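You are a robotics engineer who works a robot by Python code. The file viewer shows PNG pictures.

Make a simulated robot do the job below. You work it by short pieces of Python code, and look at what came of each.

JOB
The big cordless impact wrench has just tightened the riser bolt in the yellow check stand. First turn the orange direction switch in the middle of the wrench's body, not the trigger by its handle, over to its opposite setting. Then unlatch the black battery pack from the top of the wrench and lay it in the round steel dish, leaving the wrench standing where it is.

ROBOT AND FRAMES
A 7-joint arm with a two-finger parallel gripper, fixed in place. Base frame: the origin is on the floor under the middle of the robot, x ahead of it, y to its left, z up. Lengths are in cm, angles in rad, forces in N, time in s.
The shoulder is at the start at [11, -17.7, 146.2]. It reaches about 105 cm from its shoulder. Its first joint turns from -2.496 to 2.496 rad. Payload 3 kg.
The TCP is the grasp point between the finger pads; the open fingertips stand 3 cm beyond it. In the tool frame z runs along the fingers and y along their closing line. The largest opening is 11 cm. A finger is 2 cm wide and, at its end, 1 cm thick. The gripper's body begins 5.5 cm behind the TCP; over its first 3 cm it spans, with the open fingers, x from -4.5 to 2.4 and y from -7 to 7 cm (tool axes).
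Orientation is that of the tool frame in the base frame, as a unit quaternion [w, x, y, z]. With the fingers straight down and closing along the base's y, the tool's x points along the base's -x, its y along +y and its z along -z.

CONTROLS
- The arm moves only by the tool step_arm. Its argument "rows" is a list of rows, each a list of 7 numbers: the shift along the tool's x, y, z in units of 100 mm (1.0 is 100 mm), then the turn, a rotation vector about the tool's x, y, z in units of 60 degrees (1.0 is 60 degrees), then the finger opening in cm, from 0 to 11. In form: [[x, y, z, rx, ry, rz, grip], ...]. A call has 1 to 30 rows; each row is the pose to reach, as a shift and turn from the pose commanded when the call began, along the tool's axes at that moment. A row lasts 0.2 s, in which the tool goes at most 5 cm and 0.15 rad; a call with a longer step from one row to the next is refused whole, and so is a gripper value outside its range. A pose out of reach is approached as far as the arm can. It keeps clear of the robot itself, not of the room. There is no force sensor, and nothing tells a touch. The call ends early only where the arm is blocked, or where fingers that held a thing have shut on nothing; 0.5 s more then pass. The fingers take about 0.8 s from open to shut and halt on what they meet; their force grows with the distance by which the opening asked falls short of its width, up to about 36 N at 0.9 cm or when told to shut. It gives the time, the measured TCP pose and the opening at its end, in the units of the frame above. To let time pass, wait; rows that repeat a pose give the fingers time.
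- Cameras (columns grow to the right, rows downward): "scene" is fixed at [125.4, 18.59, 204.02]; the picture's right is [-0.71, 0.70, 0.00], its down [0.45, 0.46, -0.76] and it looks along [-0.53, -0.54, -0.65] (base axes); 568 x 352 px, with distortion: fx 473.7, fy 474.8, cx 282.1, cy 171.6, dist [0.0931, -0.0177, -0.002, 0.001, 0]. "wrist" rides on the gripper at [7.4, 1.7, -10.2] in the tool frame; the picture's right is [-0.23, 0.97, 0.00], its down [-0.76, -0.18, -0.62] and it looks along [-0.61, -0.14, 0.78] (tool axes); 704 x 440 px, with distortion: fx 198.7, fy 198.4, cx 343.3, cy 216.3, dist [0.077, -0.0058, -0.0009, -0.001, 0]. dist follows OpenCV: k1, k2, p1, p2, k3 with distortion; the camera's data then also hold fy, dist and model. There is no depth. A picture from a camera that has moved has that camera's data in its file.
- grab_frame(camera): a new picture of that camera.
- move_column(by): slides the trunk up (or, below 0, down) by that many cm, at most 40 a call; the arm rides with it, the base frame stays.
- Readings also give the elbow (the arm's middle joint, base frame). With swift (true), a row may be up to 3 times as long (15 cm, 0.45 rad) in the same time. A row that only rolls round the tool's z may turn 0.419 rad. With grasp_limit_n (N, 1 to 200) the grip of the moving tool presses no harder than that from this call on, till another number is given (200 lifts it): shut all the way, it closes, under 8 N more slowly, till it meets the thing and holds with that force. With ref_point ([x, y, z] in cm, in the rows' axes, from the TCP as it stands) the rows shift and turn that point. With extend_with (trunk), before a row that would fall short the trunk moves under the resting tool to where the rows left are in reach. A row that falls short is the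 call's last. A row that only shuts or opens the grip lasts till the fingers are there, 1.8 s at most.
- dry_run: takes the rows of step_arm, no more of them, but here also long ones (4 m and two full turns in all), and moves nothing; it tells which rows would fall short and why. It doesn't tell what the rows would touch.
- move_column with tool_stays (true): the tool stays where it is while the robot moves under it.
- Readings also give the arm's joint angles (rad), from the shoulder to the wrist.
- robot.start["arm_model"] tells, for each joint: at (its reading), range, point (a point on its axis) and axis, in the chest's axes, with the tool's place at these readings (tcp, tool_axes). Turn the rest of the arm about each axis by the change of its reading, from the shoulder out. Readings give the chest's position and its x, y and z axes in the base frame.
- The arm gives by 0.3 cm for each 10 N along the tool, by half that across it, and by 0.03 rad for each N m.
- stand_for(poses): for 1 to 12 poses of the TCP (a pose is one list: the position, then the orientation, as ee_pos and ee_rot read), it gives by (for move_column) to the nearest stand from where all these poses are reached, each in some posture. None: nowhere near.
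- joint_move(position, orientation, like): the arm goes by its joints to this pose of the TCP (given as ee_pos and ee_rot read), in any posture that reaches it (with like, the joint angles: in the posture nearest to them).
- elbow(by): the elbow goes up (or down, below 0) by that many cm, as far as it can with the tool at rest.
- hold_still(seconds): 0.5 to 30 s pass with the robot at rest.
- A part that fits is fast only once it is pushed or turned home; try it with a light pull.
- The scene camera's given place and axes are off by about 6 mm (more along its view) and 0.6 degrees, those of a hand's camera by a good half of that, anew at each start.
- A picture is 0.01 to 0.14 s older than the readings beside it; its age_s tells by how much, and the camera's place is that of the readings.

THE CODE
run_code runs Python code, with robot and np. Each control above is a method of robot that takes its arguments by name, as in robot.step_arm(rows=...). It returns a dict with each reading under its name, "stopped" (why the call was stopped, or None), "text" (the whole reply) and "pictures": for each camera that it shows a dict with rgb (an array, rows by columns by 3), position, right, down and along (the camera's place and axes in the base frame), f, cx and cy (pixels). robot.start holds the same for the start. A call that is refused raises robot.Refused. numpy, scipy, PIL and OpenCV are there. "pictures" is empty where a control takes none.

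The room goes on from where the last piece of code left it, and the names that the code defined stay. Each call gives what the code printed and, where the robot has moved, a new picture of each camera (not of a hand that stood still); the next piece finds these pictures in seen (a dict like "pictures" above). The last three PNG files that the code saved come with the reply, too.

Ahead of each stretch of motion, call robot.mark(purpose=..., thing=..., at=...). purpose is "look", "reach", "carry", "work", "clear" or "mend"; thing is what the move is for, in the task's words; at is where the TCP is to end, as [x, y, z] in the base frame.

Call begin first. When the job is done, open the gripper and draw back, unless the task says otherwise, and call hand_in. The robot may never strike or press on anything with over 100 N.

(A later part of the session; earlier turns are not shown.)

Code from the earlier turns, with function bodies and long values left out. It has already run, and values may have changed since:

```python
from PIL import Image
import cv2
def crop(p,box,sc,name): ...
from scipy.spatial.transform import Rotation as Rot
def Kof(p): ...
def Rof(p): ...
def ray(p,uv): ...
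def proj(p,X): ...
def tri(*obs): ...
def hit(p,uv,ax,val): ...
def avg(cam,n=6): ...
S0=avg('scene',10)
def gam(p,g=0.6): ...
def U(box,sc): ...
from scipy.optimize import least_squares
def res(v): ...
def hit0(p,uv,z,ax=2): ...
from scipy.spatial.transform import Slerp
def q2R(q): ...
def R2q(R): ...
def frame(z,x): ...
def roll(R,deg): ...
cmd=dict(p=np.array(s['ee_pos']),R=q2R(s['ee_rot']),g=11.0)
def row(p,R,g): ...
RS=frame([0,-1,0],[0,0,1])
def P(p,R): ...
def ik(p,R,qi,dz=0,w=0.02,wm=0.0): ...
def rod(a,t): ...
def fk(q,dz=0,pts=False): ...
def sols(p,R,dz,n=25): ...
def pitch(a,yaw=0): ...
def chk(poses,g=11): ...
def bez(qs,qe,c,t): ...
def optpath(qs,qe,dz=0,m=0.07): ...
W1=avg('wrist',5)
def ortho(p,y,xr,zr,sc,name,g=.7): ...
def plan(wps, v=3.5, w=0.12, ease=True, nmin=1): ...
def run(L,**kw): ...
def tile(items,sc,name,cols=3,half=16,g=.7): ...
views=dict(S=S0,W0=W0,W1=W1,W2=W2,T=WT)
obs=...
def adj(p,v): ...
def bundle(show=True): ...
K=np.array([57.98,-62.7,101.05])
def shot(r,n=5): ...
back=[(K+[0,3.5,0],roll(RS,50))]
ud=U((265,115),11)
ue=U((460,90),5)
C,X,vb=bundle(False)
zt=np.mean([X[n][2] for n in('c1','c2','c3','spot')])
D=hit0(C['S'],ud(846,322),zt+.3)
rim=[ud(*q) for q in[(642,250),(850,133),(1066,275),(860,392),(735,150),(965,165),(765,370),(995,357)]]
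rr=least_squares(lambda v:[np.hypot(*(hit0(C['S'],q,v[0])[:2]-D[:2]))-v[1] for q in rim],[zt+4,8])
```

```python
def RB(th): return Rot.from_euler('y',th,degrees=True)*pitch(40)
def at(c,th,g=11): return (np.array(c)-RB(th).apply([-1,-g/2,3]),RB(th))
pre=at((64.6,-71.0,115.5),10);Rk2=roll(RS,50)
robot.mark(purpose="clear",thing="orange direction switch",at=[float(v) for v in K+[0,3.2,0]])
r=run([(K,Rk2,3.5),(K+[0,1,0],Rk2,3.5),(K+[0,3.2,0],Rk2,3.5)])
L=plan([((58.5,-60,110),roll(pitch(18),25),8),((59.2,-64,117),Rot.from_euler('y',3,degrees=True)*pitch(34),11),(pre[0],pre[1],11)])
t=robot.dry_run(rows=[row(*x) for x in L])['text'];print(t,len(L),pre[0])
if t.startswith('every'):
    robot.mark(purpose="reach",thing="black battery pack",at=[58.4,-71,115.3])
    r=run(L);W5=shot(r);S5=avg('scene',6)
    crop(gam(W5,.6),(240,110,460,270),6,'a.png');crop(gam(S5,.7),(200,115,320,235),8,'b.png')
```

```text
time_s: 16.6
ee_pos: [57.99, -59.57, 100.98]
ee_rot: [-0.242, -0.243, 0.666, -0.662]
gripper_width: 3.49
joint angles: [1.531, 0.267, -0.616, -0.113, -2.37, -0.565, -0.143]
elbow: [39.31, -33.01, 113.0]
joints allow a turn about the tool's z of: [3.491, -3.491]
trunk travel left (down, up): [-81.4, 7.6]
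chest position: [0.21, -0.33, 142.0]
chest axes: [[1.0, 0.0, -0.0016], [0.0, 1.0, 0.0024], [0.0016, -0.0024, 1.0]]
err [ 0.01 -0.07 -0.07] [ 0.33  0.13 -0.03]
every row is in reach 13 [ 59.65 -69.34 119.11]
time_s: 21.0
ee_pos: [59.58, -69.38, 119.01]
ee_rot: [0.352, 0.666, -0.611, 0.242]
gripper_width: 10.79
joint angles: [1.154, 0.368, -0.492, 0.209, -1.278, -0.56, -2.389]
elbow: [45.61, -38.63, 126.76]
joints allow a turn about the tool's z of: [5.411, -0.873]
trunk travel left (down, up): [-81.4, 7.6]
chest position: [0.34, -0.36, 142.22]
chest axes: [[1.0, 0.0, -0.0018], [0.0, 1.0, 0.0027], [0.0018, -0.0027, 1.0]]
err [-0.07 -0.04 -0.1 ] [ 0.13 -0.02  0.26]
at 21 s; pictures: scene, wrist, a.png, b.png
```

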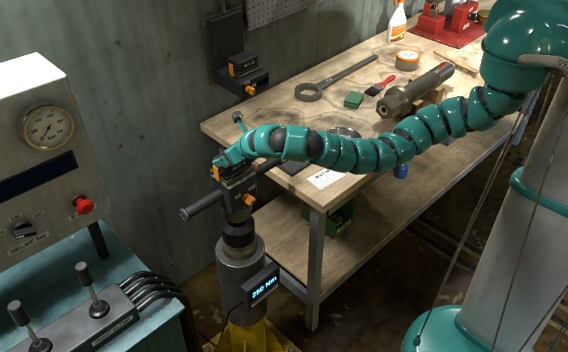

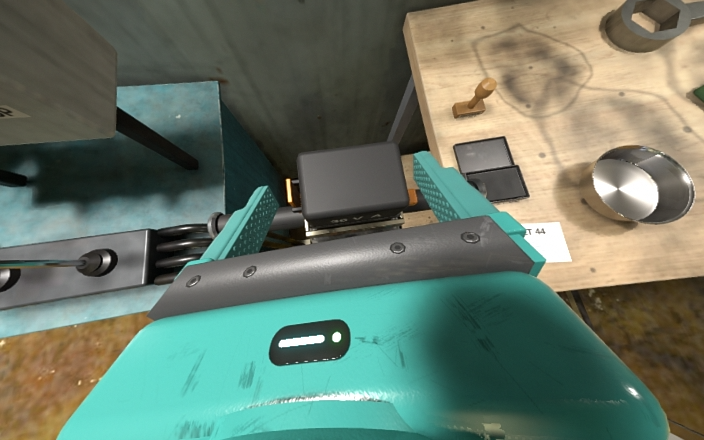

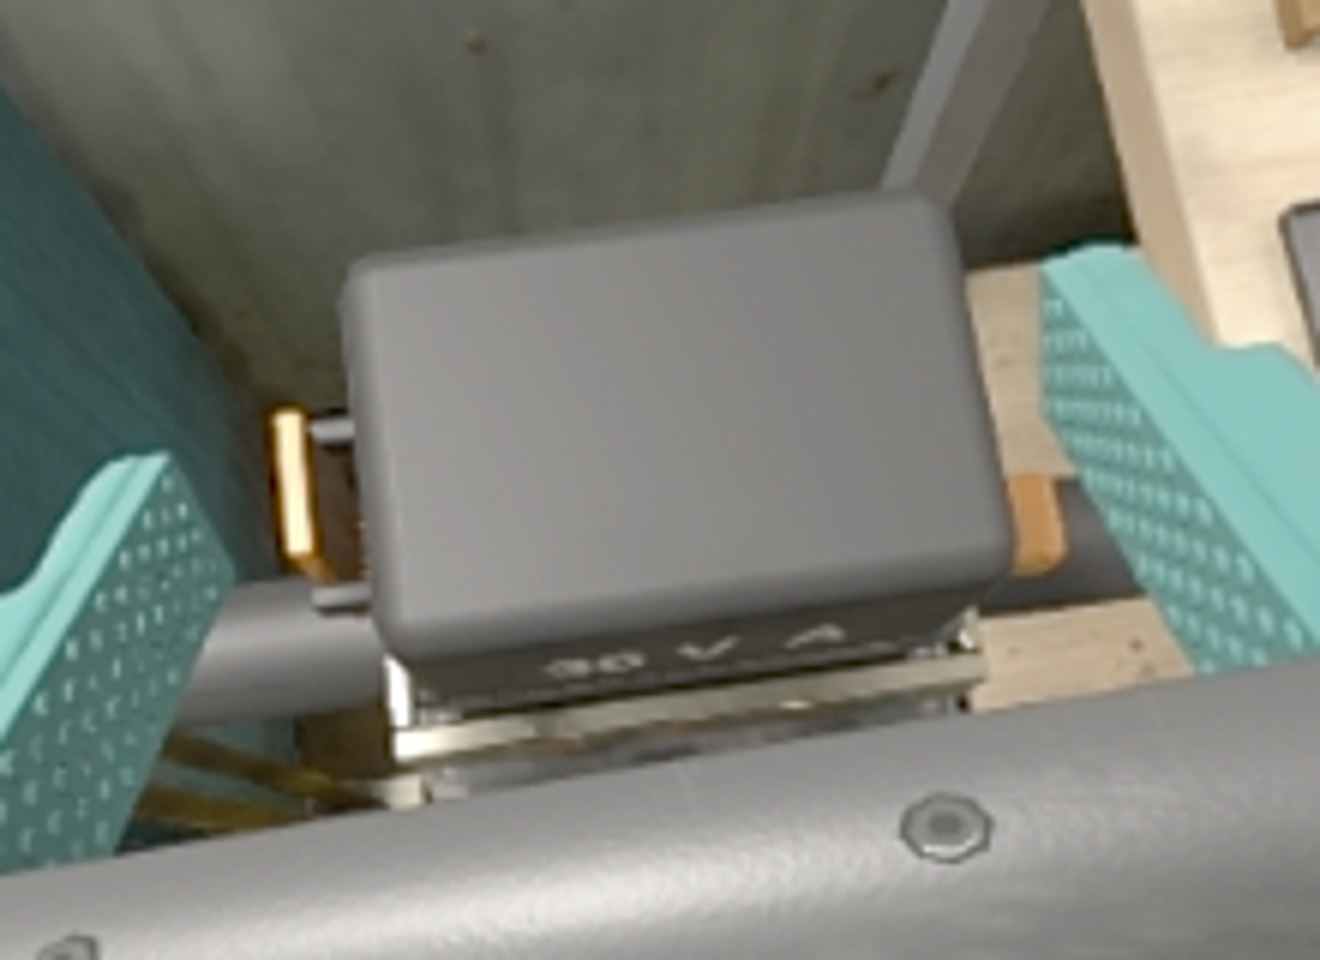

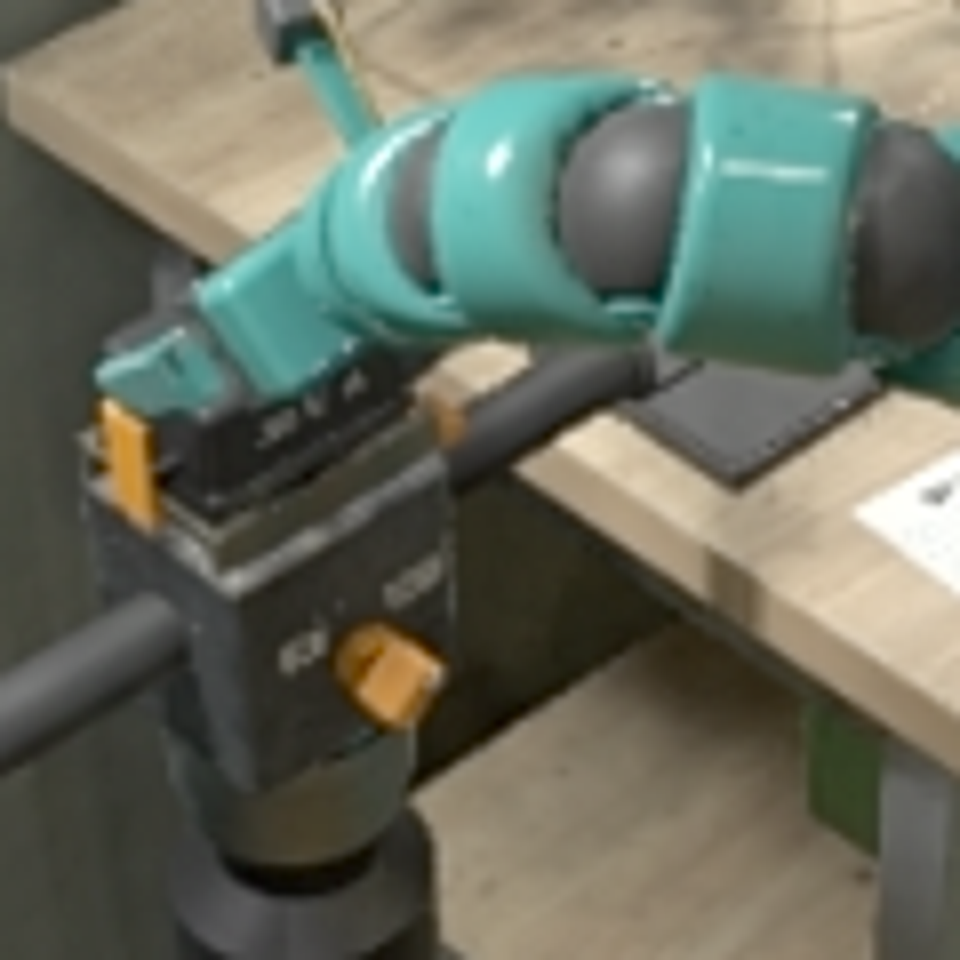

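```python
u5=U((240,110),6);views['W5']=W5
for n,uv in dict(ltop=(284,558),colTL=(396,760),colTR=(987,672),Vb=(703,657),At=(826,626),brT=(313,607)).items(): obs[n]['W5']=u5(*uv)
C,X,vb=bundle(False)
for n in('ltop','brT','batL','batR','colTL','colTR'): print(n,X[n])
def top(p,z,xr,yr,sc,name,g=.7):
    xs=np.arange(xr[0],xr[1],-1/sc);ys=np.arange(yr[0],yr[1],1/sc)
    Xg,Y=np.meshgrid(xs,ys);uv=proj(p,np.c_[Xg.ravel(),Y.ravel(),np.full(Xg.size,z)]).reshape(*Xg.shape,2).astype(np.float32)
    im=cv2.remap(gam(p,g),uv[...,0],uv[...,1],cv2.INTER_CUBIC)
    for x in range(int(xr[1]),int(xr[0])+1):
        u=int((xr[0]-x)*sc);cv2.putText(im,str(x),(u-10,16),0,.45,(0,255,0),1)
        for y in range(int(yr[0]),int(yr[1])+1): cv2.circle(im,(u,int((y-yr[0])*sc)),1,(255,0,0),-1)
    for y in range(int(yr[0]),int(yr[1])+1):
        v=int((y-yr[0])*sc);cv2.putText(im,str(y),(2,v+5),0,.45,(0,255,0),1)
    Image.fromarray(im).save(name)
top(C['W5'],113.35,(67,51),(-78,-67),70,'a.png');top(C['W5'],114.1,(67,51),(-78,-67),70,'b.png')
crop(gam(W5,.9),(500,120,704,300),6,'c.png');print(C['W5']['position'])
print(robot.grab_frame(camera='scene')['text'])
```

```text
rms 0.5629038459313799 2.5907615297214193 w [ 0.39  0.38 -0.29] [ 0.04  0.11 -0.03] s [0.38 0.15 0.53] [-0.01 -0.37 -0.14] [1.   3.   0.08]
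[[ 0.   -0.    0.    0.03  0.03 -0.02]
 [-0.07  0.01 -0.04  0.02 -0.03 -0.08]
 [-0.01  0.01  0.03 -0.04 -0.07 -0.05]
 [-0.03  0.01 -0.01 -0.03 -0.05 -0.  ]
 [ 0.   -0.05 -0.03  0.07 -0.06  0.04]
 [ 0.05  0.01  0.01 -0.02  0.09  0.06]]
ltop [ 64.31 -71.81 113.32]
brT [ 64.37 -71.35 111.69]
batL [ 63.   -69.59 110.5 ]
batR [ 53.12 -69.65 110.5 ]
colTL [ 63.6  -68.87 109.55]
colTR [ 52.55 -68.88 109.57]
[ 59.89 -65.84 131.5 ]
taken
at 21 s; pictures: a.png, b.png, c.png
```

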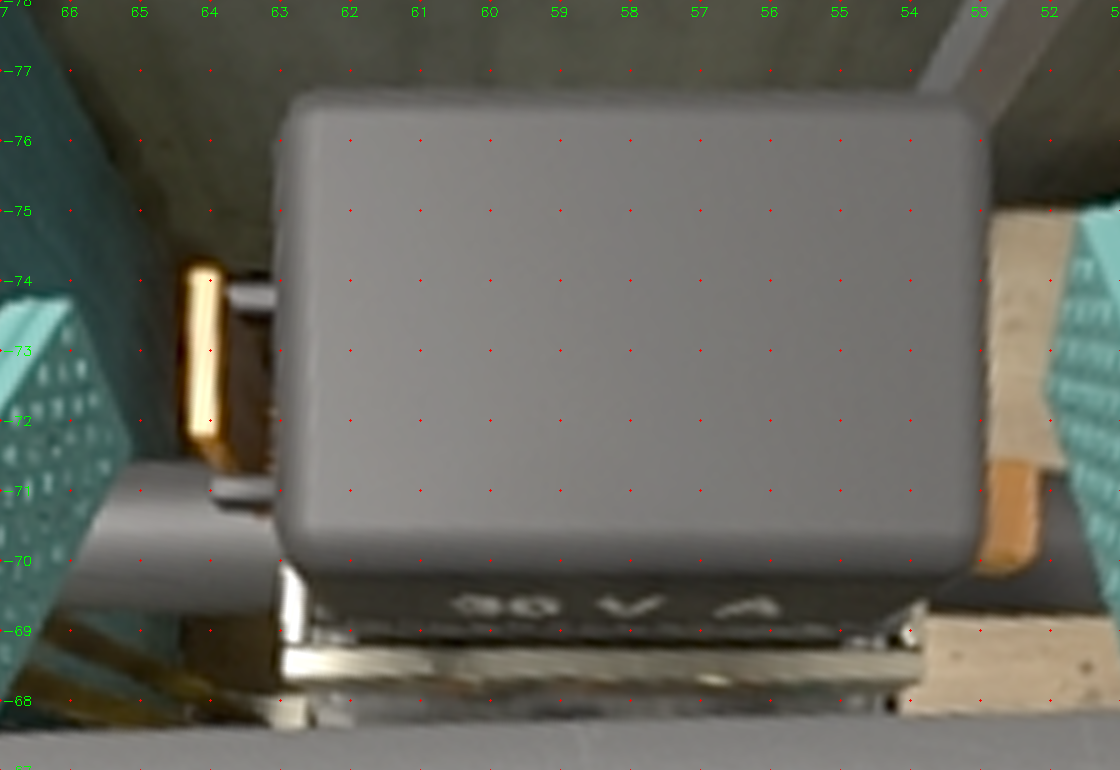

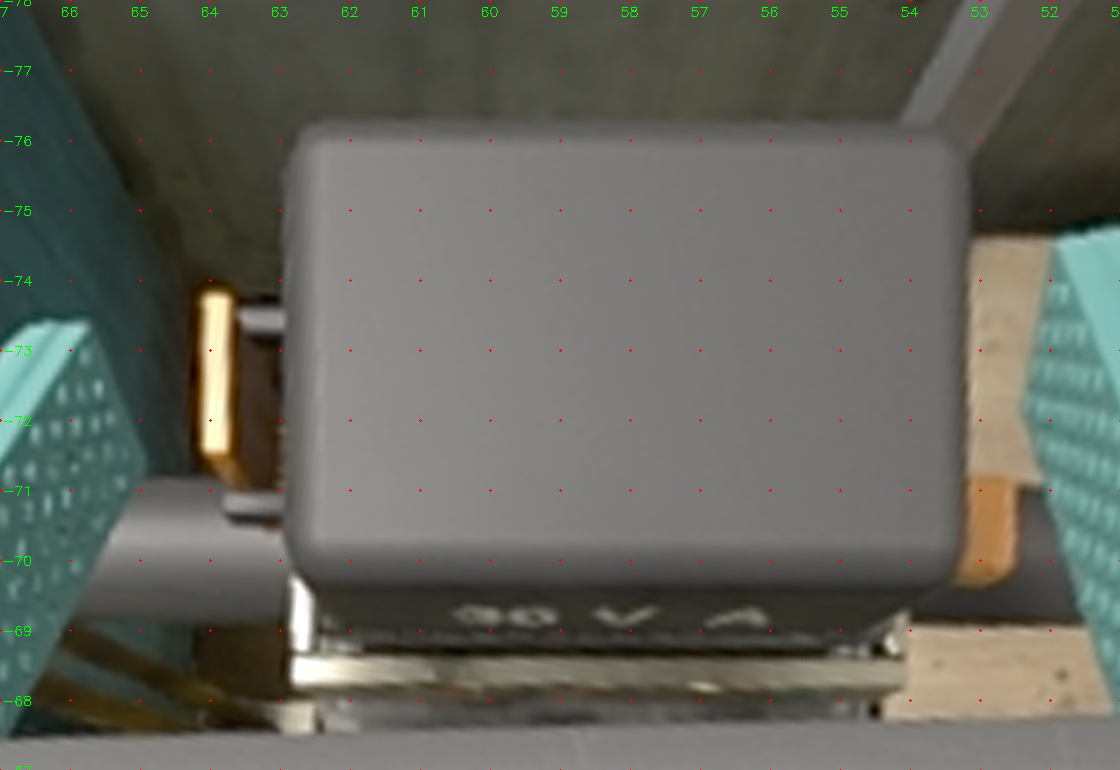

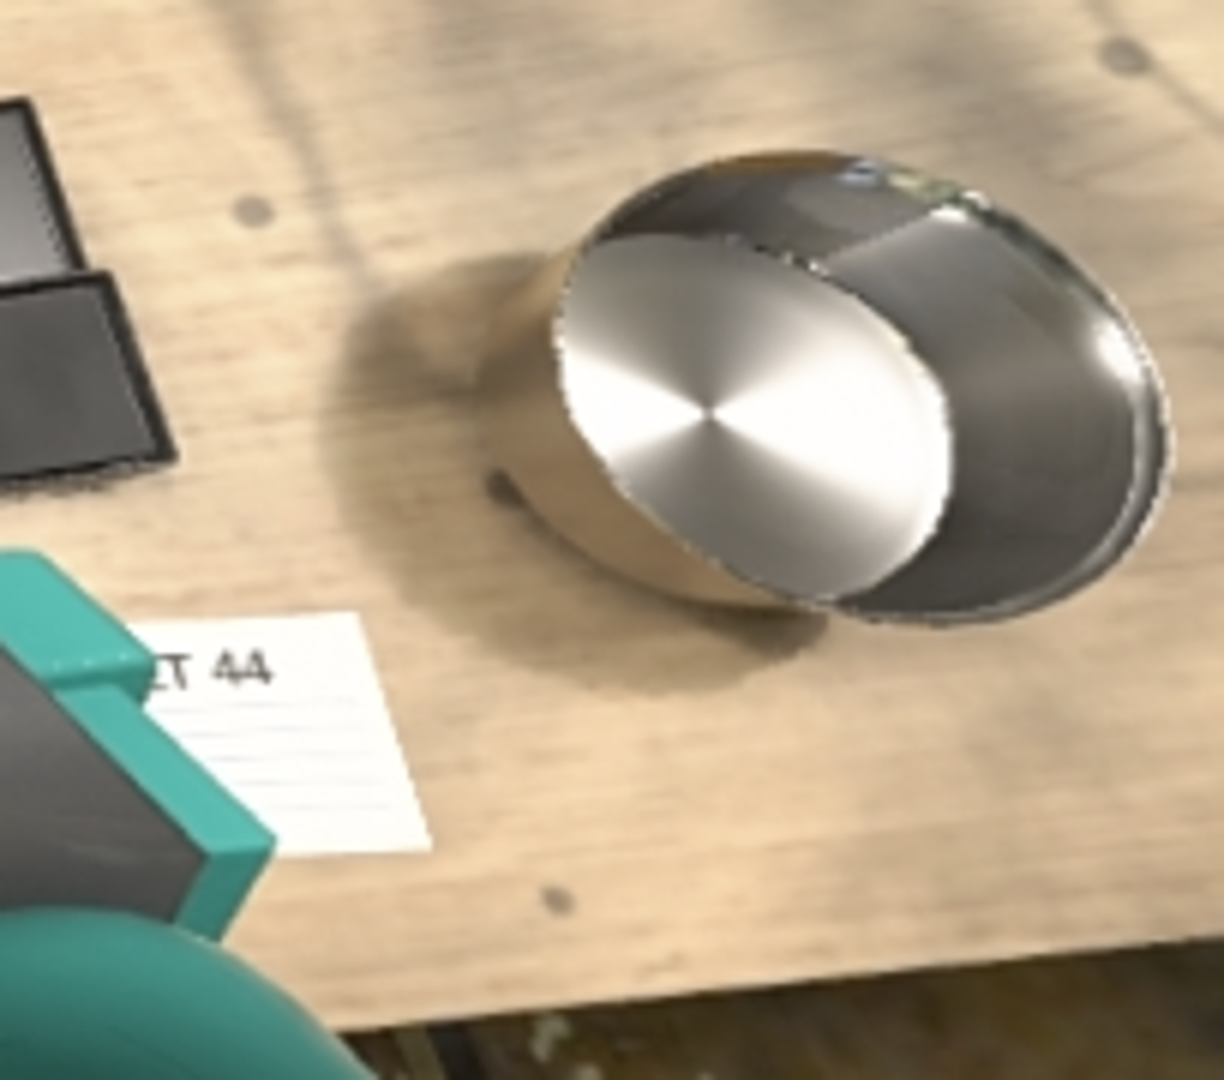

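```python
uf=U((500,120),6)
obs['c2']['W5']=uf(359,613);obs['spot']['W5']=uf(253,211)
obs['c4']=dict(S=ud(893,660),W5=uf(433,850));obs['dish']=dict(S=ud(846,322),W5=uf(711,415));obs['sp4']=dict(S=ud(998,650),W5=uf(557,899));obs['sp5']=dict(S=ud(950,30),W5=uf(1124,57))
C,X,vb=bundle(False)
for n in('ltop','batR','c1','c2','c3','c4','spot','sp4','sp5','dish'): print(n,X[n])
c1=(64.65,-72.95,112.75);c2=(63.92,-72.95,112.75)
robot.mark(purpose="reach",thing="battery pack's latch",at=[float(v) for v in at(c1,13)[0]])
r=run(plan([(*at(c1,13),11)],v=1.2))
W6=shot(r)
crop(gam(W6,.6),(240,110,460,270),6,'a.png')
```

```text
rms 0.5455907334616552 2.577617208176264 w [ 0.4   0.38 -0.29] [ 0.02  0.09 -0.  ] s [0.41 0.2  0.48] [ 0.02 -0.38 -0.17] [1.   3.   0.08]
[[ 0.   -0.   -0.    0.03  0.03 -0.02]
 [-0.06  0.   -0.04  0.02 -0.03 -0.08]
 [-0.01  0.01  0.03 -0.03 -0.08 -0.05]
 [-0.03  0.01 -0.01 -0.02 -0.05 -0.01]
 [ 0.   -0.05 -0.03  0.07 -0.06  0.04]
 [ 0.05  0.01  0.01 -0.02  0.1   0.08]]
ltop [ 64.3  -71.82 113.32]
batR [ 53.12 -69.65 110.5 ]
c1 [ 29.65 -67.94  90.63]
c2 [ 16.54 -67.28  90.34]
c3 [ 30.18 -60.6   90.6 ]
c4 [ 17.14 -59.72  90.22]
spot [ 14.71 -81.74  90.12]
sp4 [ 13.96 -57.84  89.89]
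sp5 [-13.02 -82.38  90.06]
dish [  5.31 -72.03  91.29]
time_s: 22.7
ee_pos: [60.03, -71.26, 116.61]
ee_rot: [0.369, 0.67, -0.604, 0.224]
gripper_width: 10.79
joint angles: [1.136, 0.387, -0.442, 0.173, -1.201, -0.546, -2.325]
elbow: [46.03, -40.69, 126.57]
joints allow a turn about the tool's z of: [5.411, -1.222]
trunk travel left (down, up): [-81.4, 7.6]
chest position: [0.35, -0.37, 142.22]
chest axes: [[1.0, 0.0, -0.0018], [0.0, 1.0, 0.0028], [0.0018, -0.0028, 1.0]]
err [ 0.13  0.03 -0.  ] [ 0.07 -0.06 -0.13]
at 23 s; pictures: scene, wrist, a.png
```

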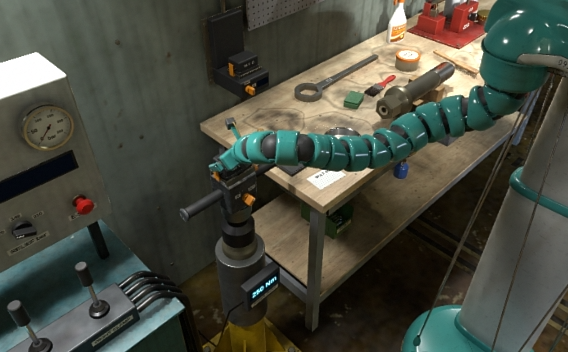

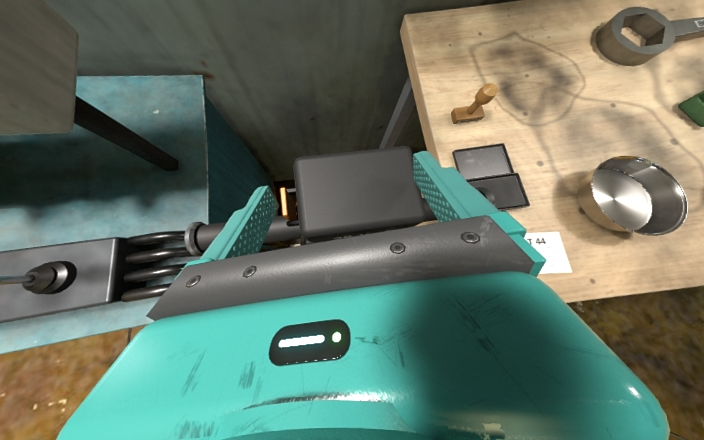

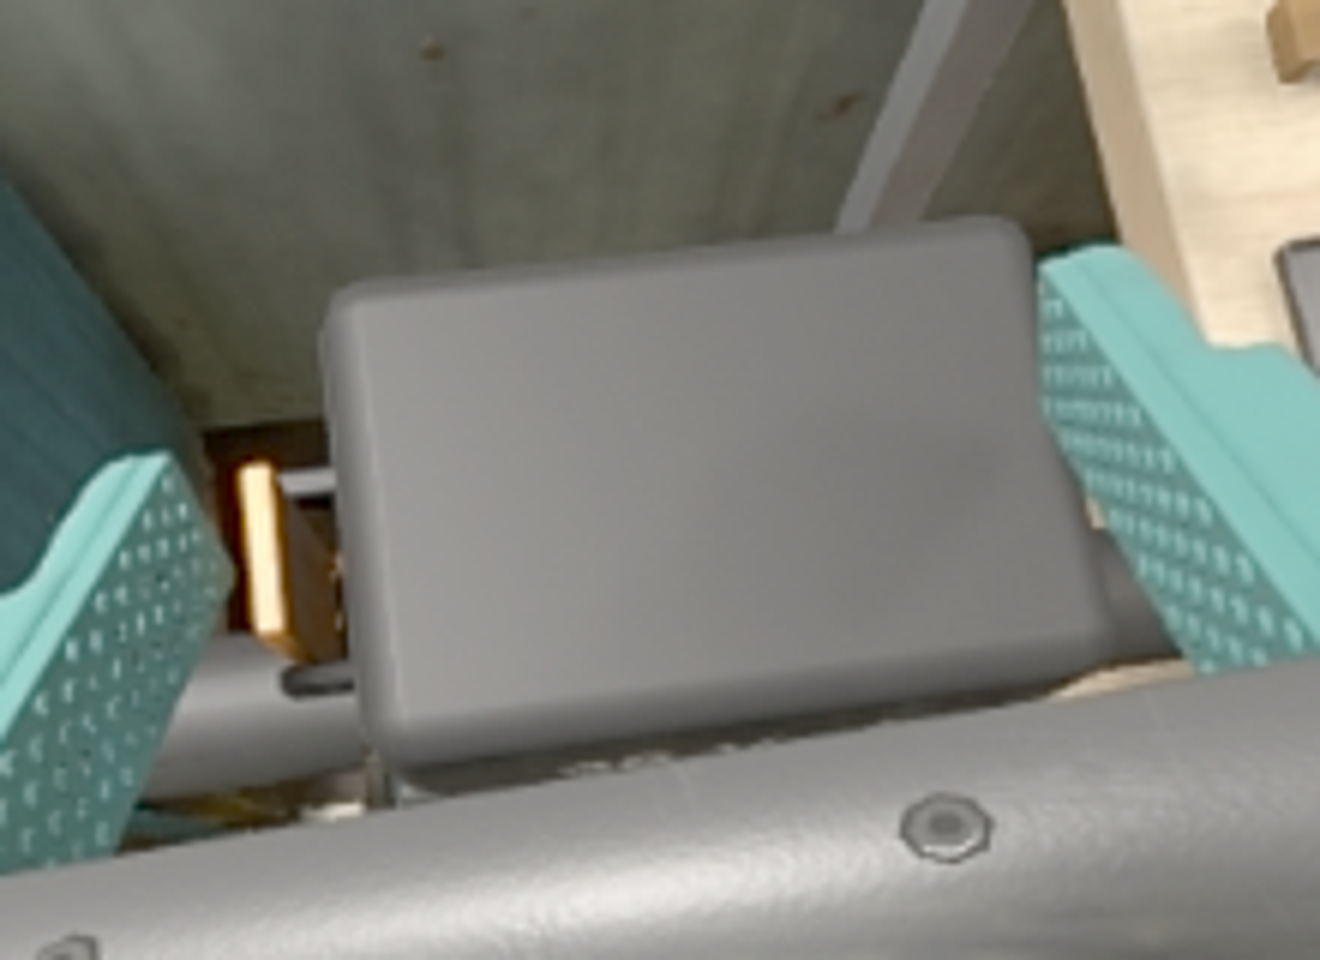

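```python
robot.mark(purpose="work",thing="battery pack's latch",at=[float(v) for v in at(c2,13)[0]])
c2=np.array((63.88,-72.95,112.75));c1=np.array(c1)
r=run([(*at(c1+(c2-c1)*.2,13),10.4),(*at(c1+(c2-c1)*.5,13),10.4),(*at(c1+(c2-c1)*.8,13),11),(*at(c2,13),11)])
W7=shot(r);S7=avg('scene',6)
def corners(r):
    R=q2R(r['ee_rot']);g=r['gripper_width'];print('corners',r['ee_pos']+R.apply([-1,-g/2,3]),r['ee_pos']+R.apply([-1,g/2,3]))
corners(r)
crop(gam(W7,.6),(240,110,460,270),6,'a.png');top(adj(W7,vb[:6]),113.35,(67,51),(-78,-67),70,'b.png');crop(gam(S7,.7),(200,135,280,225),10,'c.png')
```

```text
time_s: 24.6
ee_pos: [59.15, -71.25, 116.57]
ee_rot: [0.368, 0.671, -0.603, 0.223]
gripper_width: 10.99
joint angles: [1.152, 0.377, -0.454, 0.183, -1.23, -0.548, -2.354]
elbow: [45.21, -40.39, 125.99]
joints allow a turn about the tool's z of: [5.411, -1.222]
trunk travel left (down, up): [-81.4, 7.6]
chest position: [0.34, -0.37, 142.22]
chest axes: [[1.0, -0.0001, -0.0018], [0.0001, 1.0, 0.0027], [0.0018, -0.0027, 1.0]]
err [ 0.02  0.04 -0.04] [0.23 0.01 0.  ]
corners [ 63.9  -72.89 112.7 ] [ 53.19 -72.9  115.18]
at 25 s; pictures: scene, wrist, a.png, b.png, c.png
```

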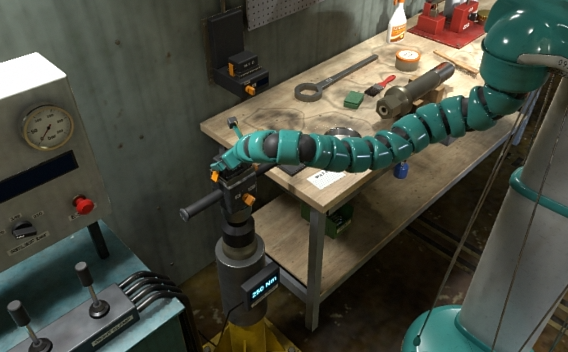

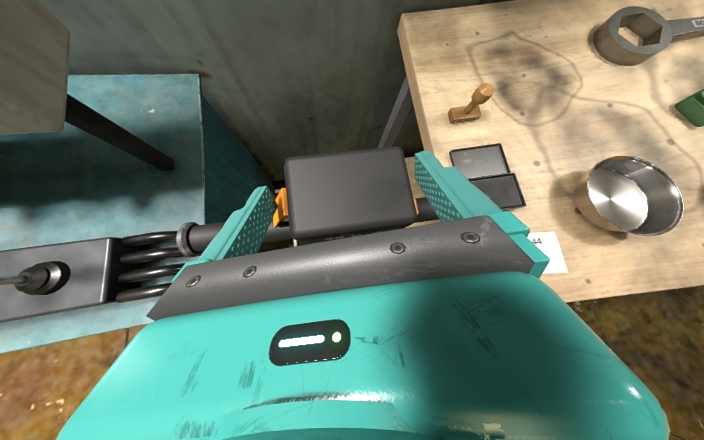

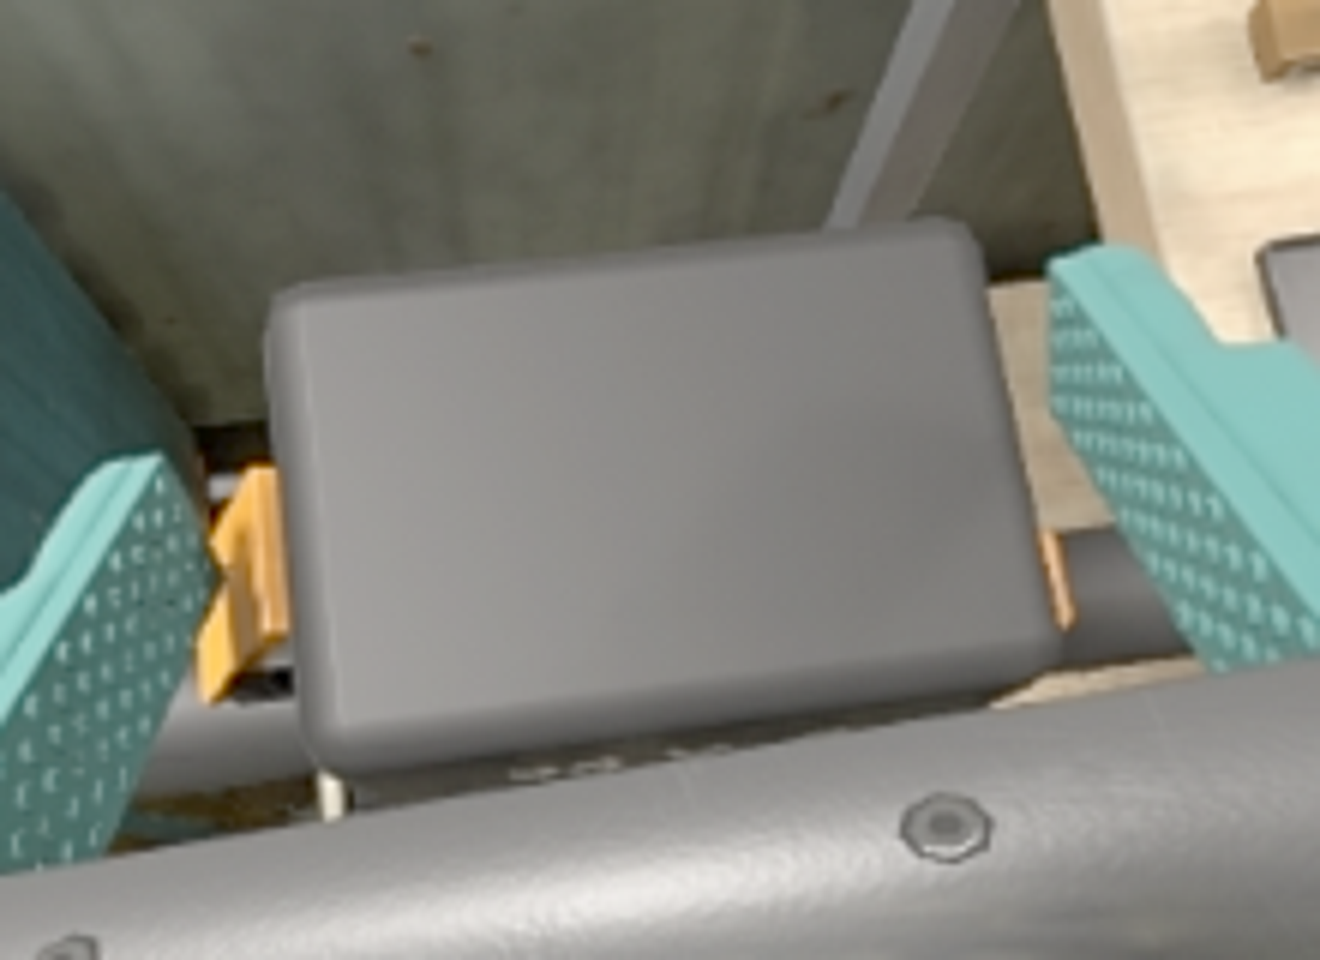

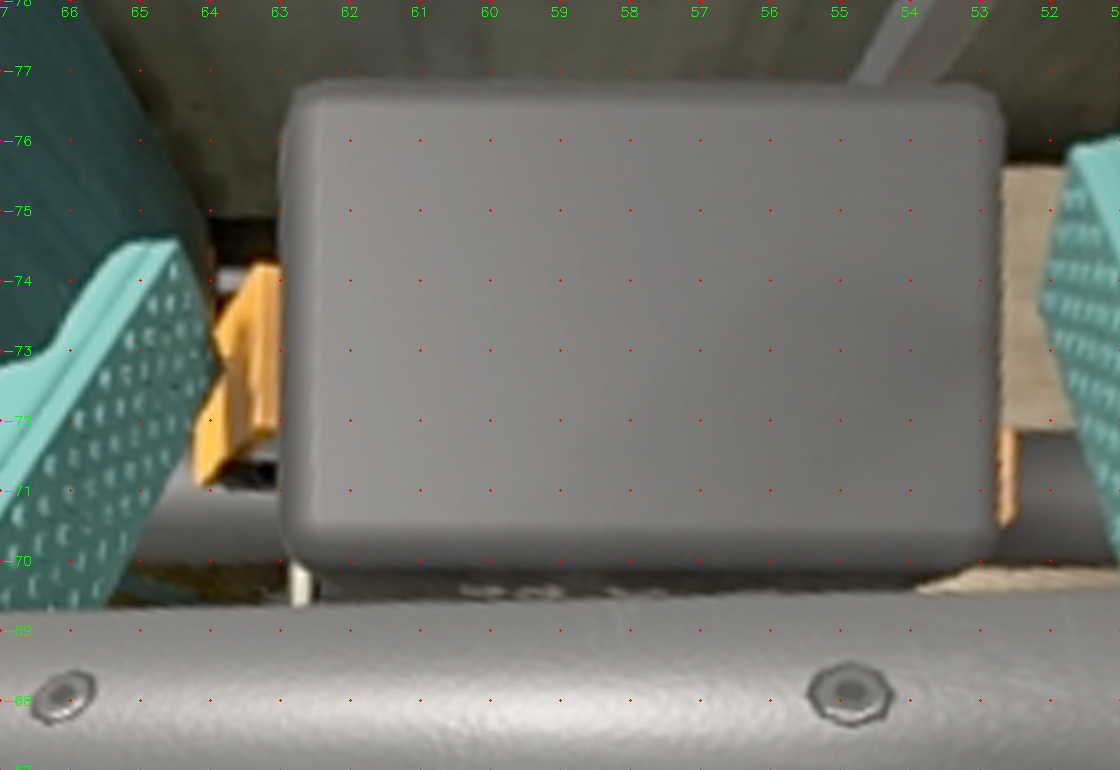

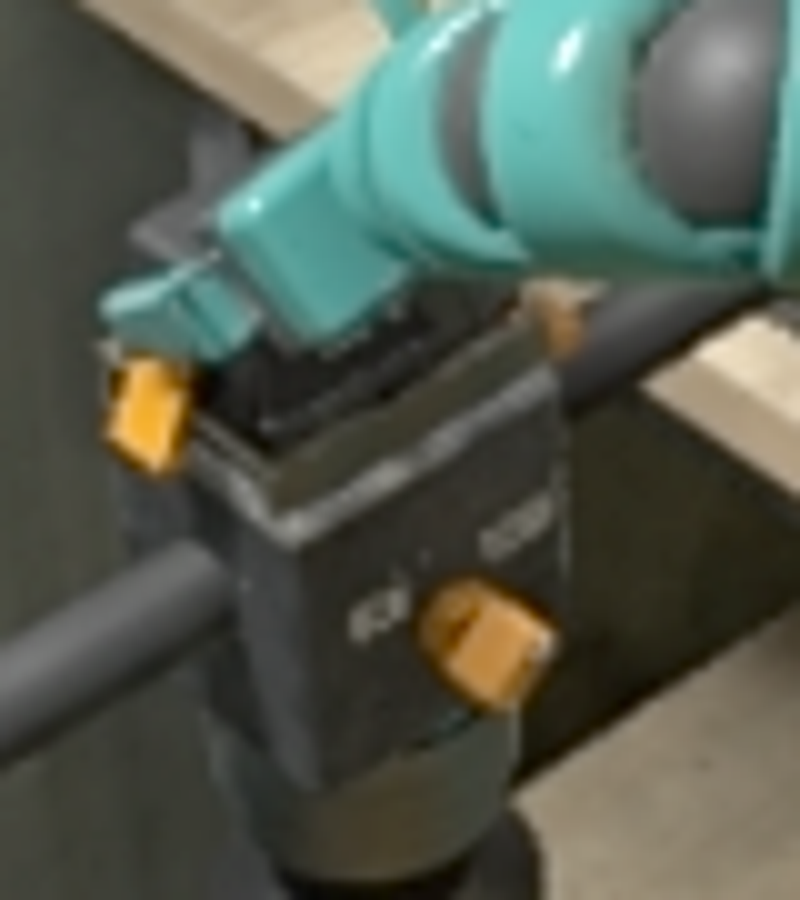

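```python
D=np.array([5.2,-72.1,90.9])
up=at((64.4,-72.9,116.3),12)
for a in (45,55,65):
  for yaw in (45,20,0):
    R=pitch(a,90);z=R.as_matrix()[:,2];B=np.array([57.5,-72.95,113.4]);R2=pitch(a,yaw);Dp=D+[0,0,5.8]
    print(a,yaw,chk([up,((57.5,-72,120),pitch((a+40)/2,45)),(B+[-1,0,5.5],R),(B,R),(B+[0,0,5],R),((35,-74,117),pitch(a,(90+yaw)/2)),(Dp+[0,0,8],R2),(Dp,R2),(Dp+[0,0,12],R2)])[:130])
```

```text
45 45 would fall short: row 3, 4, 5, 6, 7, 8, 9 (row 3: joint 7 at its end (1 is at the shoulder); short by 1.7 cm and 0.768 rad; anothe
45 20 would fall short: row 3, 4, 5, 6, 7, 8, 9 (row 3: joint 7 at its end (1 is at the shoulder); short by 1.7 cm and 0.768 rad; anothe
45 0 would fall short: row 3, 4, 5, 6 (row 3: joint 7 at its end (1 is at the shoulder); short by 1.7 cm and 0.768 rad; another posture
55 45 would fall short: row 3, 4, 5, 6, 7, 8, 9 (row 3: joint 7 at its end (1 is at the shoulder); short by 1.8 cm and 0.82 rad; another
55 20 would fall short: row 3, 4, 5, 6, 7, 8, 9 (row 3: joint 7 at its end (1 is at the shoulder); short by 1.8 cm and 0.82 rad; another
55 0 would fall short: row 3, 4, 5, 6 (row 3: joint 7 at its end (1 is at the shoulder); short by 1.8 cm and 0.82 rad; another posture 
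65 45 would fall short: row 2, 3, 4, 5, 6, 7, 8, 9 (row 2: joint 7 at its end (1 is at the shoulder); short by 0.2 cm and 0.07 rad; anot
65 20 would fall short: row 2, 3, 4, 5, 6, 7, 8, 9 (row 2: joint 7 at its end (1 is at the shoulder); short by 0.2 cm and 0.07 rad; anot
65 0 would fall short: row 2, 3, 4, 5, 6 (row 2: joint 7 at its end (1 is at the shoulder); short by 0.2 cm and 0.07 rad; another postu
at 25 s; pictures: scene, wrist
```

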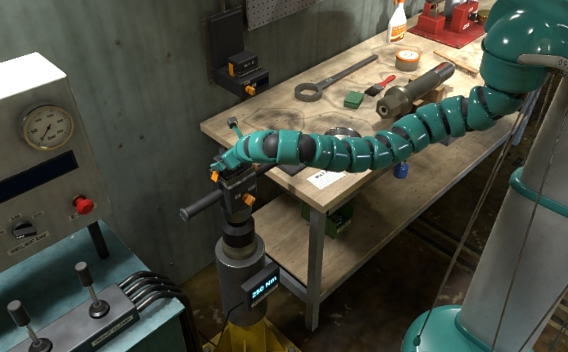

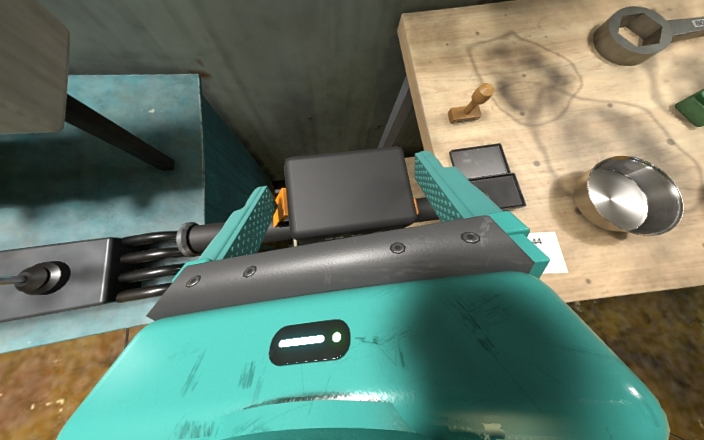

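```python
for a in (55,65,75):
  for yaw in (45,0):
    R=roll(pitch(a,90),180);z=R.as_matrix()[:,2];B=np.array([57.5,-72.95,113.4]);R2=roll(pitch(a,yaw),180);Dp=D+[0,0,5.8]
    print(a,yaw,np.degrees((up[1].inv()*R).magnitude()),chk([up,((57.5,-72,121),roll(pitch((a+40)/2,45),90)),(B+[-1,0,5.5],R),(B,R),(B+[0,0,5],R),((35,-74,117),roll(pitch(a,(90+yaw)/2),180)),(Dp+[0,0,8],R2),(Dp,R2),(Dp+[0,0,12],R2)])[:130])
for a in (55,65,75):
    print(a);sols([56.5,-73,119],roll(pitch(a,90),180),4.5,15)
```

```text
55 45 124.1204611912066 every row is in reach
55 0 124.1204611912066 would fall short: row 7, 8, 9 (row 7: joint 3, 6 at its end (1 is at the shoulder); short by 24.0 cm and 4.224 rad; another postur
65 45 118.28333029914583 every row is in reach
65 0 118.28333029914583 would fall short: row 7, 8, 9 (row 7: joint 3, 6 at its end (1 is at the shoulder); short by 29.3 cm and 5.131 rad; another postur
75 45 112.80055230851633 would fall short: row 6, 7, 8, 9 (row 6: joint 3, 6 at its end (1 is at the shoulder); short by 4.3 cm and 0.07 rad; another postu
75 0 112.80055230851633 would fall short: row 6, 7, 8 (row 6: joint 3, 6 at its end (1 is at the shoulder); short by 6.4 cm and 0.227 rad; another posture
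55
4.5 [-1.73 -0.42  0.24 -0.23  0.36  0.61  2.34] [ 30.42 -57.23 129.66]
4.5 [ 0.64  0.43  0.35  0.21  0.81 -0.62 -0.93] [ 32.33 -55.49 130.57]
4.5 [ 1.64  0.46 -0.39  0.16  0.32 -0.55 -0.79] [ 28.65 -57.56 132.24]
4.5 [ 1.79  0.54 -0.48  0.05 -2.65  0.46  2.32] [ 26.9  -58.24 137.11]
4.5 [ 0.57  0.43  0.39  0.19 -2.33  0.61  2.18] [ 32.73 -54.99 131.18]
65
4.5 [ 0.54  0.49  0.35  0.15 -2.64  0.63  2.12] [ 36.5  -54.29 134.98]
4.5 [ 1.54  0.51 -0.35  0.11  0.3  -0.56 -0.76] [ 31.04 -58.02 136.39]
4.5 [ 0.45  0.52  0.4   0.11  0.44 -0.6  -1.1 ] [ 37.3  -53.47 136.67]
75
4.5 [ 0.56  0.56  0.27  0.06  0.18 -0.6  -1.06] [ 39.85 -53.88 139.95]
4.5 [ 1.33  0.55 -0.24  0.07  0.24 -0.58 -0.78] [ 34.91 -57.64 139.58]
at 25 s; pictures: scene, wrist
```

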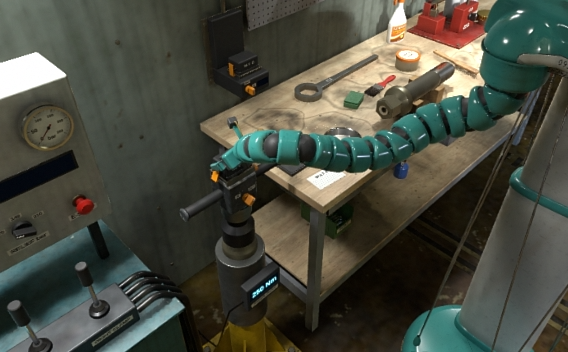

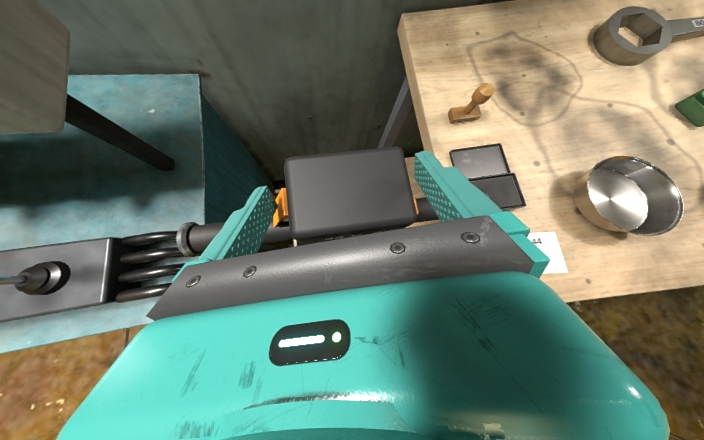

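```python
up=at((64.5,-72.9,116.5),11)
robot.mark(purpose="clear",thing="battery pack's latch",at=[float(v) for v in up[0]])
r=run(plan([(*at((64.3,-72.9,113.6),13),11),(*up,11)],v=1.6))
W8=shot(r);S8=avg('scene',6)
crop(gam(W8,.6),(240,110,460,270),6,'a.png');crop(gam(S8,.7),(200,135,280,225),10,'c.png')
```

```text
time_s: 25.5
ee_pos: [59.53, -71.2, 120.17]
ee_rot: [0.359, 0.667, -0.61, 0.234]
gripper_width: 10.99
joint angles: [1.162, 0.398, -0.468, 0.188, -1.197, -0.562, -2.374]
elbow: [45.68, -40.92, 128.53]
joints allow a turn about the tool's z of: [5.411, -1.222]
trunk travel left (down, up): [-81.4, 7.6]
chest position: [0.33, -0.37, 142.22]
chest axes: [[1.0, 0.0, -0.0017], [0.0, 1.0, 0.0028], [0.0017, -0.0028, 1.0]]
err [-0.09  0.04 -0.02] [ 0.17  0.15 -0.11]
at 26 s; pictures: scene, wrist, a.png, c.png
```

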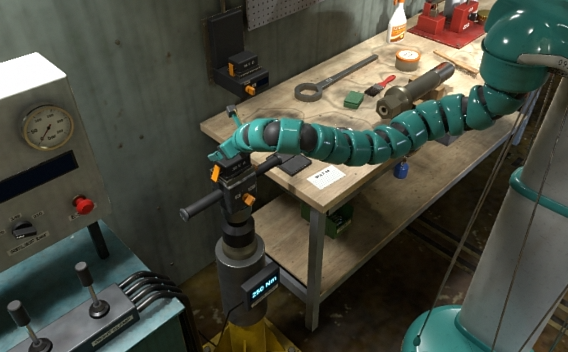

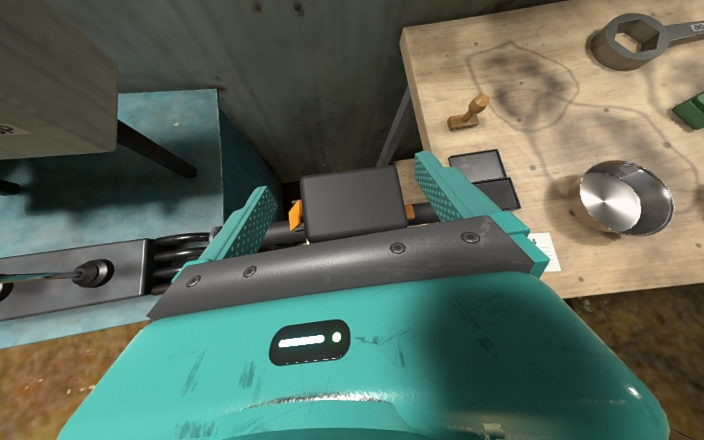

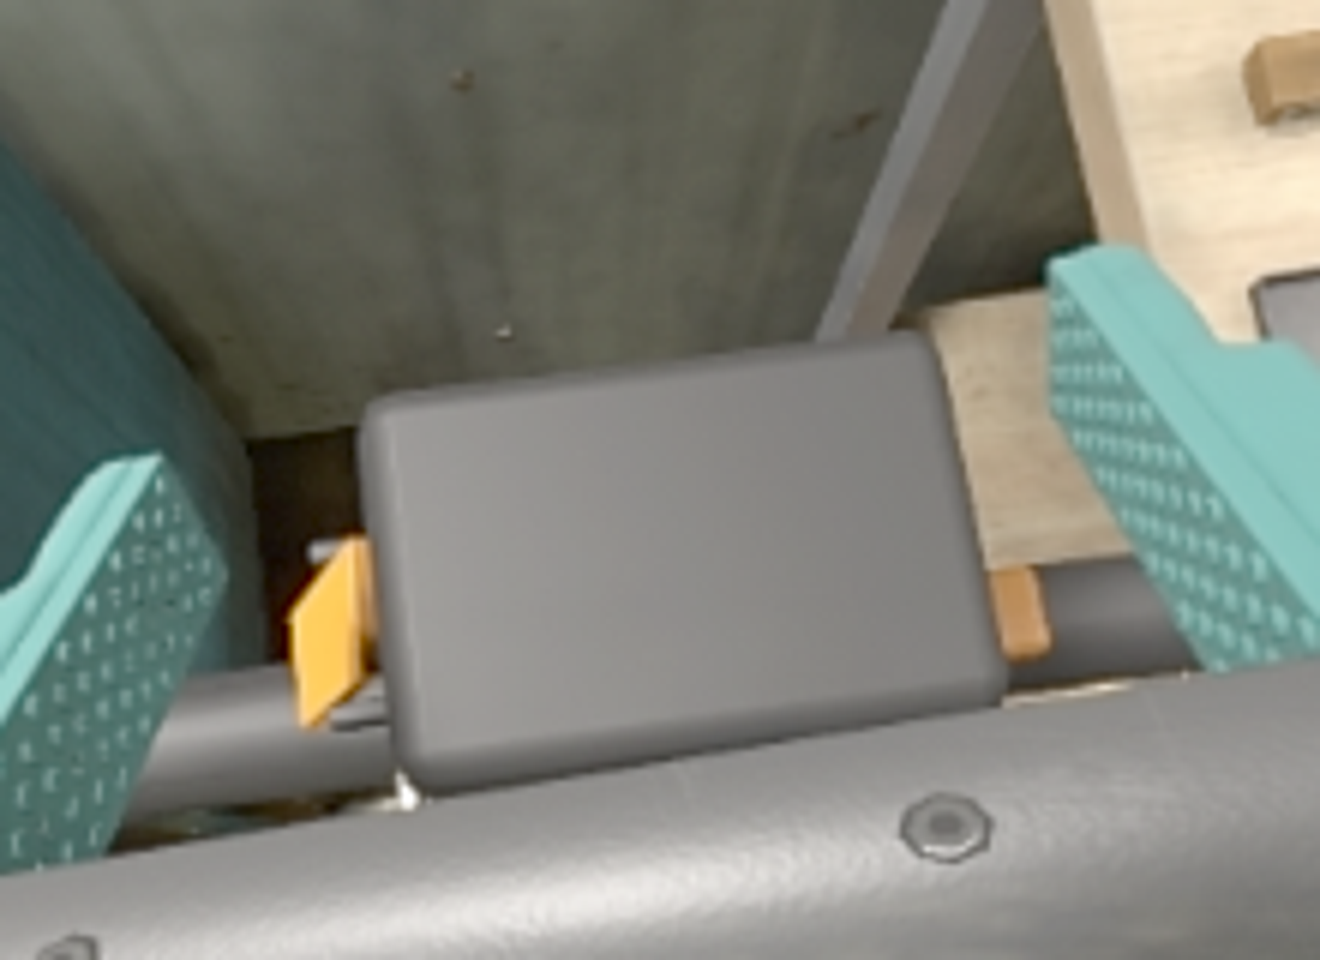

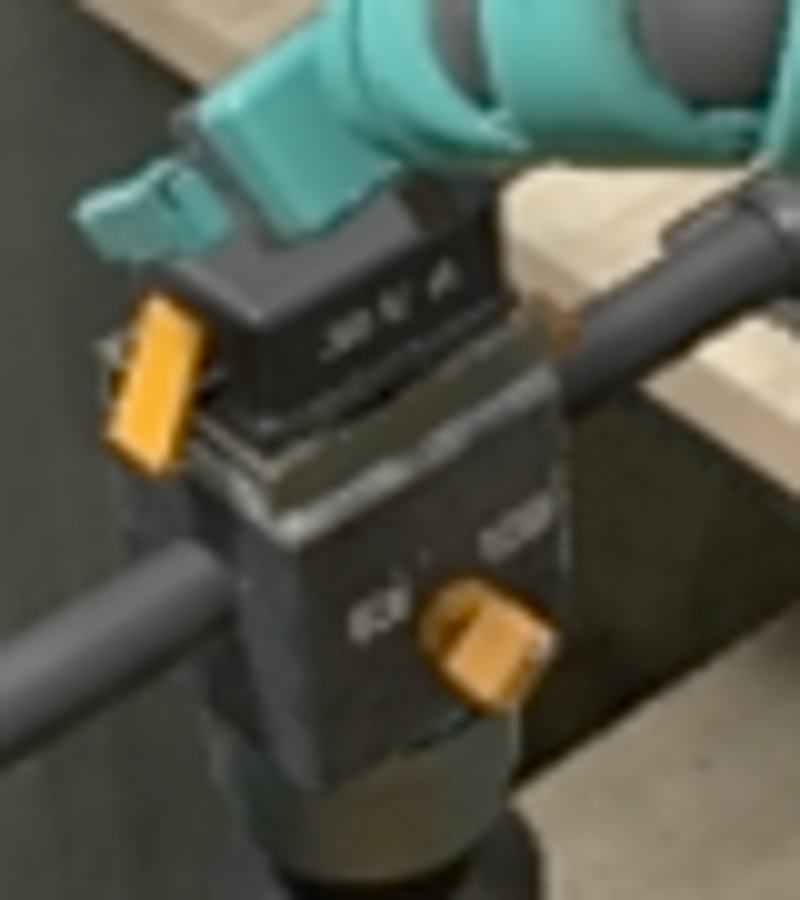

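```python
def RG(yaw): return roll(pitch(62,yaw),180)
B=np.array([57.65,-72.95,113.4])
Lp=plan([((58.2,-72.2,121),Slerp([0,1],Rot.concatenate([cmd['R'],RG(90)]))(.5),10.2),(B+[-.3,0,5.3],RG(90),9.5)],w=.13)
Lp=[(p,R,9.5) for p,R,g in Lp]
for p,R,g in Lp: print(p,min((p+R.apply([a,b*6.5,3]))[2] for a in(-1,1) for b in(-1,1)).round(1),(p+R.apply([7.4,1.7,-10.2])))
for yaw in (90,70,55,40):
    Dp=D+[0,0,5.8];R2=RG(yaw)
    print(yaw,chk([x[:2] for x in Lp]+[(B,RG(90)),(B+[0,0,5],RG(90)),((35,-73,117),RG((90+yaw)/2)),(Dp+[0,0,8],R2),(Dp,R2),(Dp+[0,0,12],R2)])[:130])
```

```text
[ 59.58 -71.26 120.24] 116.4 [ 60.15 -68.32 132.59]
[ 59.49 -71.32 120.35] 116.7 [ 59.77 -68.71 132.79]
[ 59.35 -71.41 120.52] 117.1 [ 59.1  -69.33 133.06]
[ 59.16 -71.53 120.69] 117.5 [ 58.17 -70.1  133.29]
[ 58.97 -71.65 120.82] 117.7 [ 57.18 -70.81 133.38]
[ 58.8  -71.77 120.9 ] 117.4 [ 56.16 -71.44 133.34]
[ 58.63 -71.88 120.96] 117.1 [ 55.11 -71.99 133.18]
[ 58.48 -71.99 120.99] 116.9 [ 54.07 -72.45 132.9 ]
[ 58.33 -72.1  121.  ] 116.7 [ 53.03 -72.8  132.53]
[ 58.2 -72.2 121. ] 116.6 [ 52.02 -73.05 132.08]
[ 58.07 -72.3  120.96] 116.6 [ 51.04 -73.2  131.51]
[ 57.95 -72.4  120.83] 116.5 [ 50.11 -73.24 130.81]
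[ 57.84 -72.49 120.64] 116.4 [ 49.23 -73.18 129.98]
[ 57.73 -72.58 120.38] 116.2 [ 48.43 -73.01 129.04]
[ 57.63 -72.67 120.06] 116.0 [ 47.71 -72.75 128.02]
[ 57.54 -72.76 119.7 ] 115.8 [ 47.08 -72.4  126.93]
[ 57.45 -72.84 119.3 ] 115.7 [ 46.56 -71.96 125.81]
[ 57.39 -72.9  118.97] 115.6 [ 46.24 -71.58 124.94]
[ 57.36 -72.94 118.77] 115.6 [ 46.08 -71.34 124.41]
[ 57.35 -72.95 118.7 ] 115.6 [ 46.03 -71.25 124.23]
90 would fall short: row 23, 24, 26 (row 23: joint 3, 6 at its end (1 is at the shoulder); short by 5.7 cm and 0.0 rad; the last pose
70 every row is in reach
55 every row is in reach
40 every row is in reach
at 26 s; pictures: scene, wrist
```

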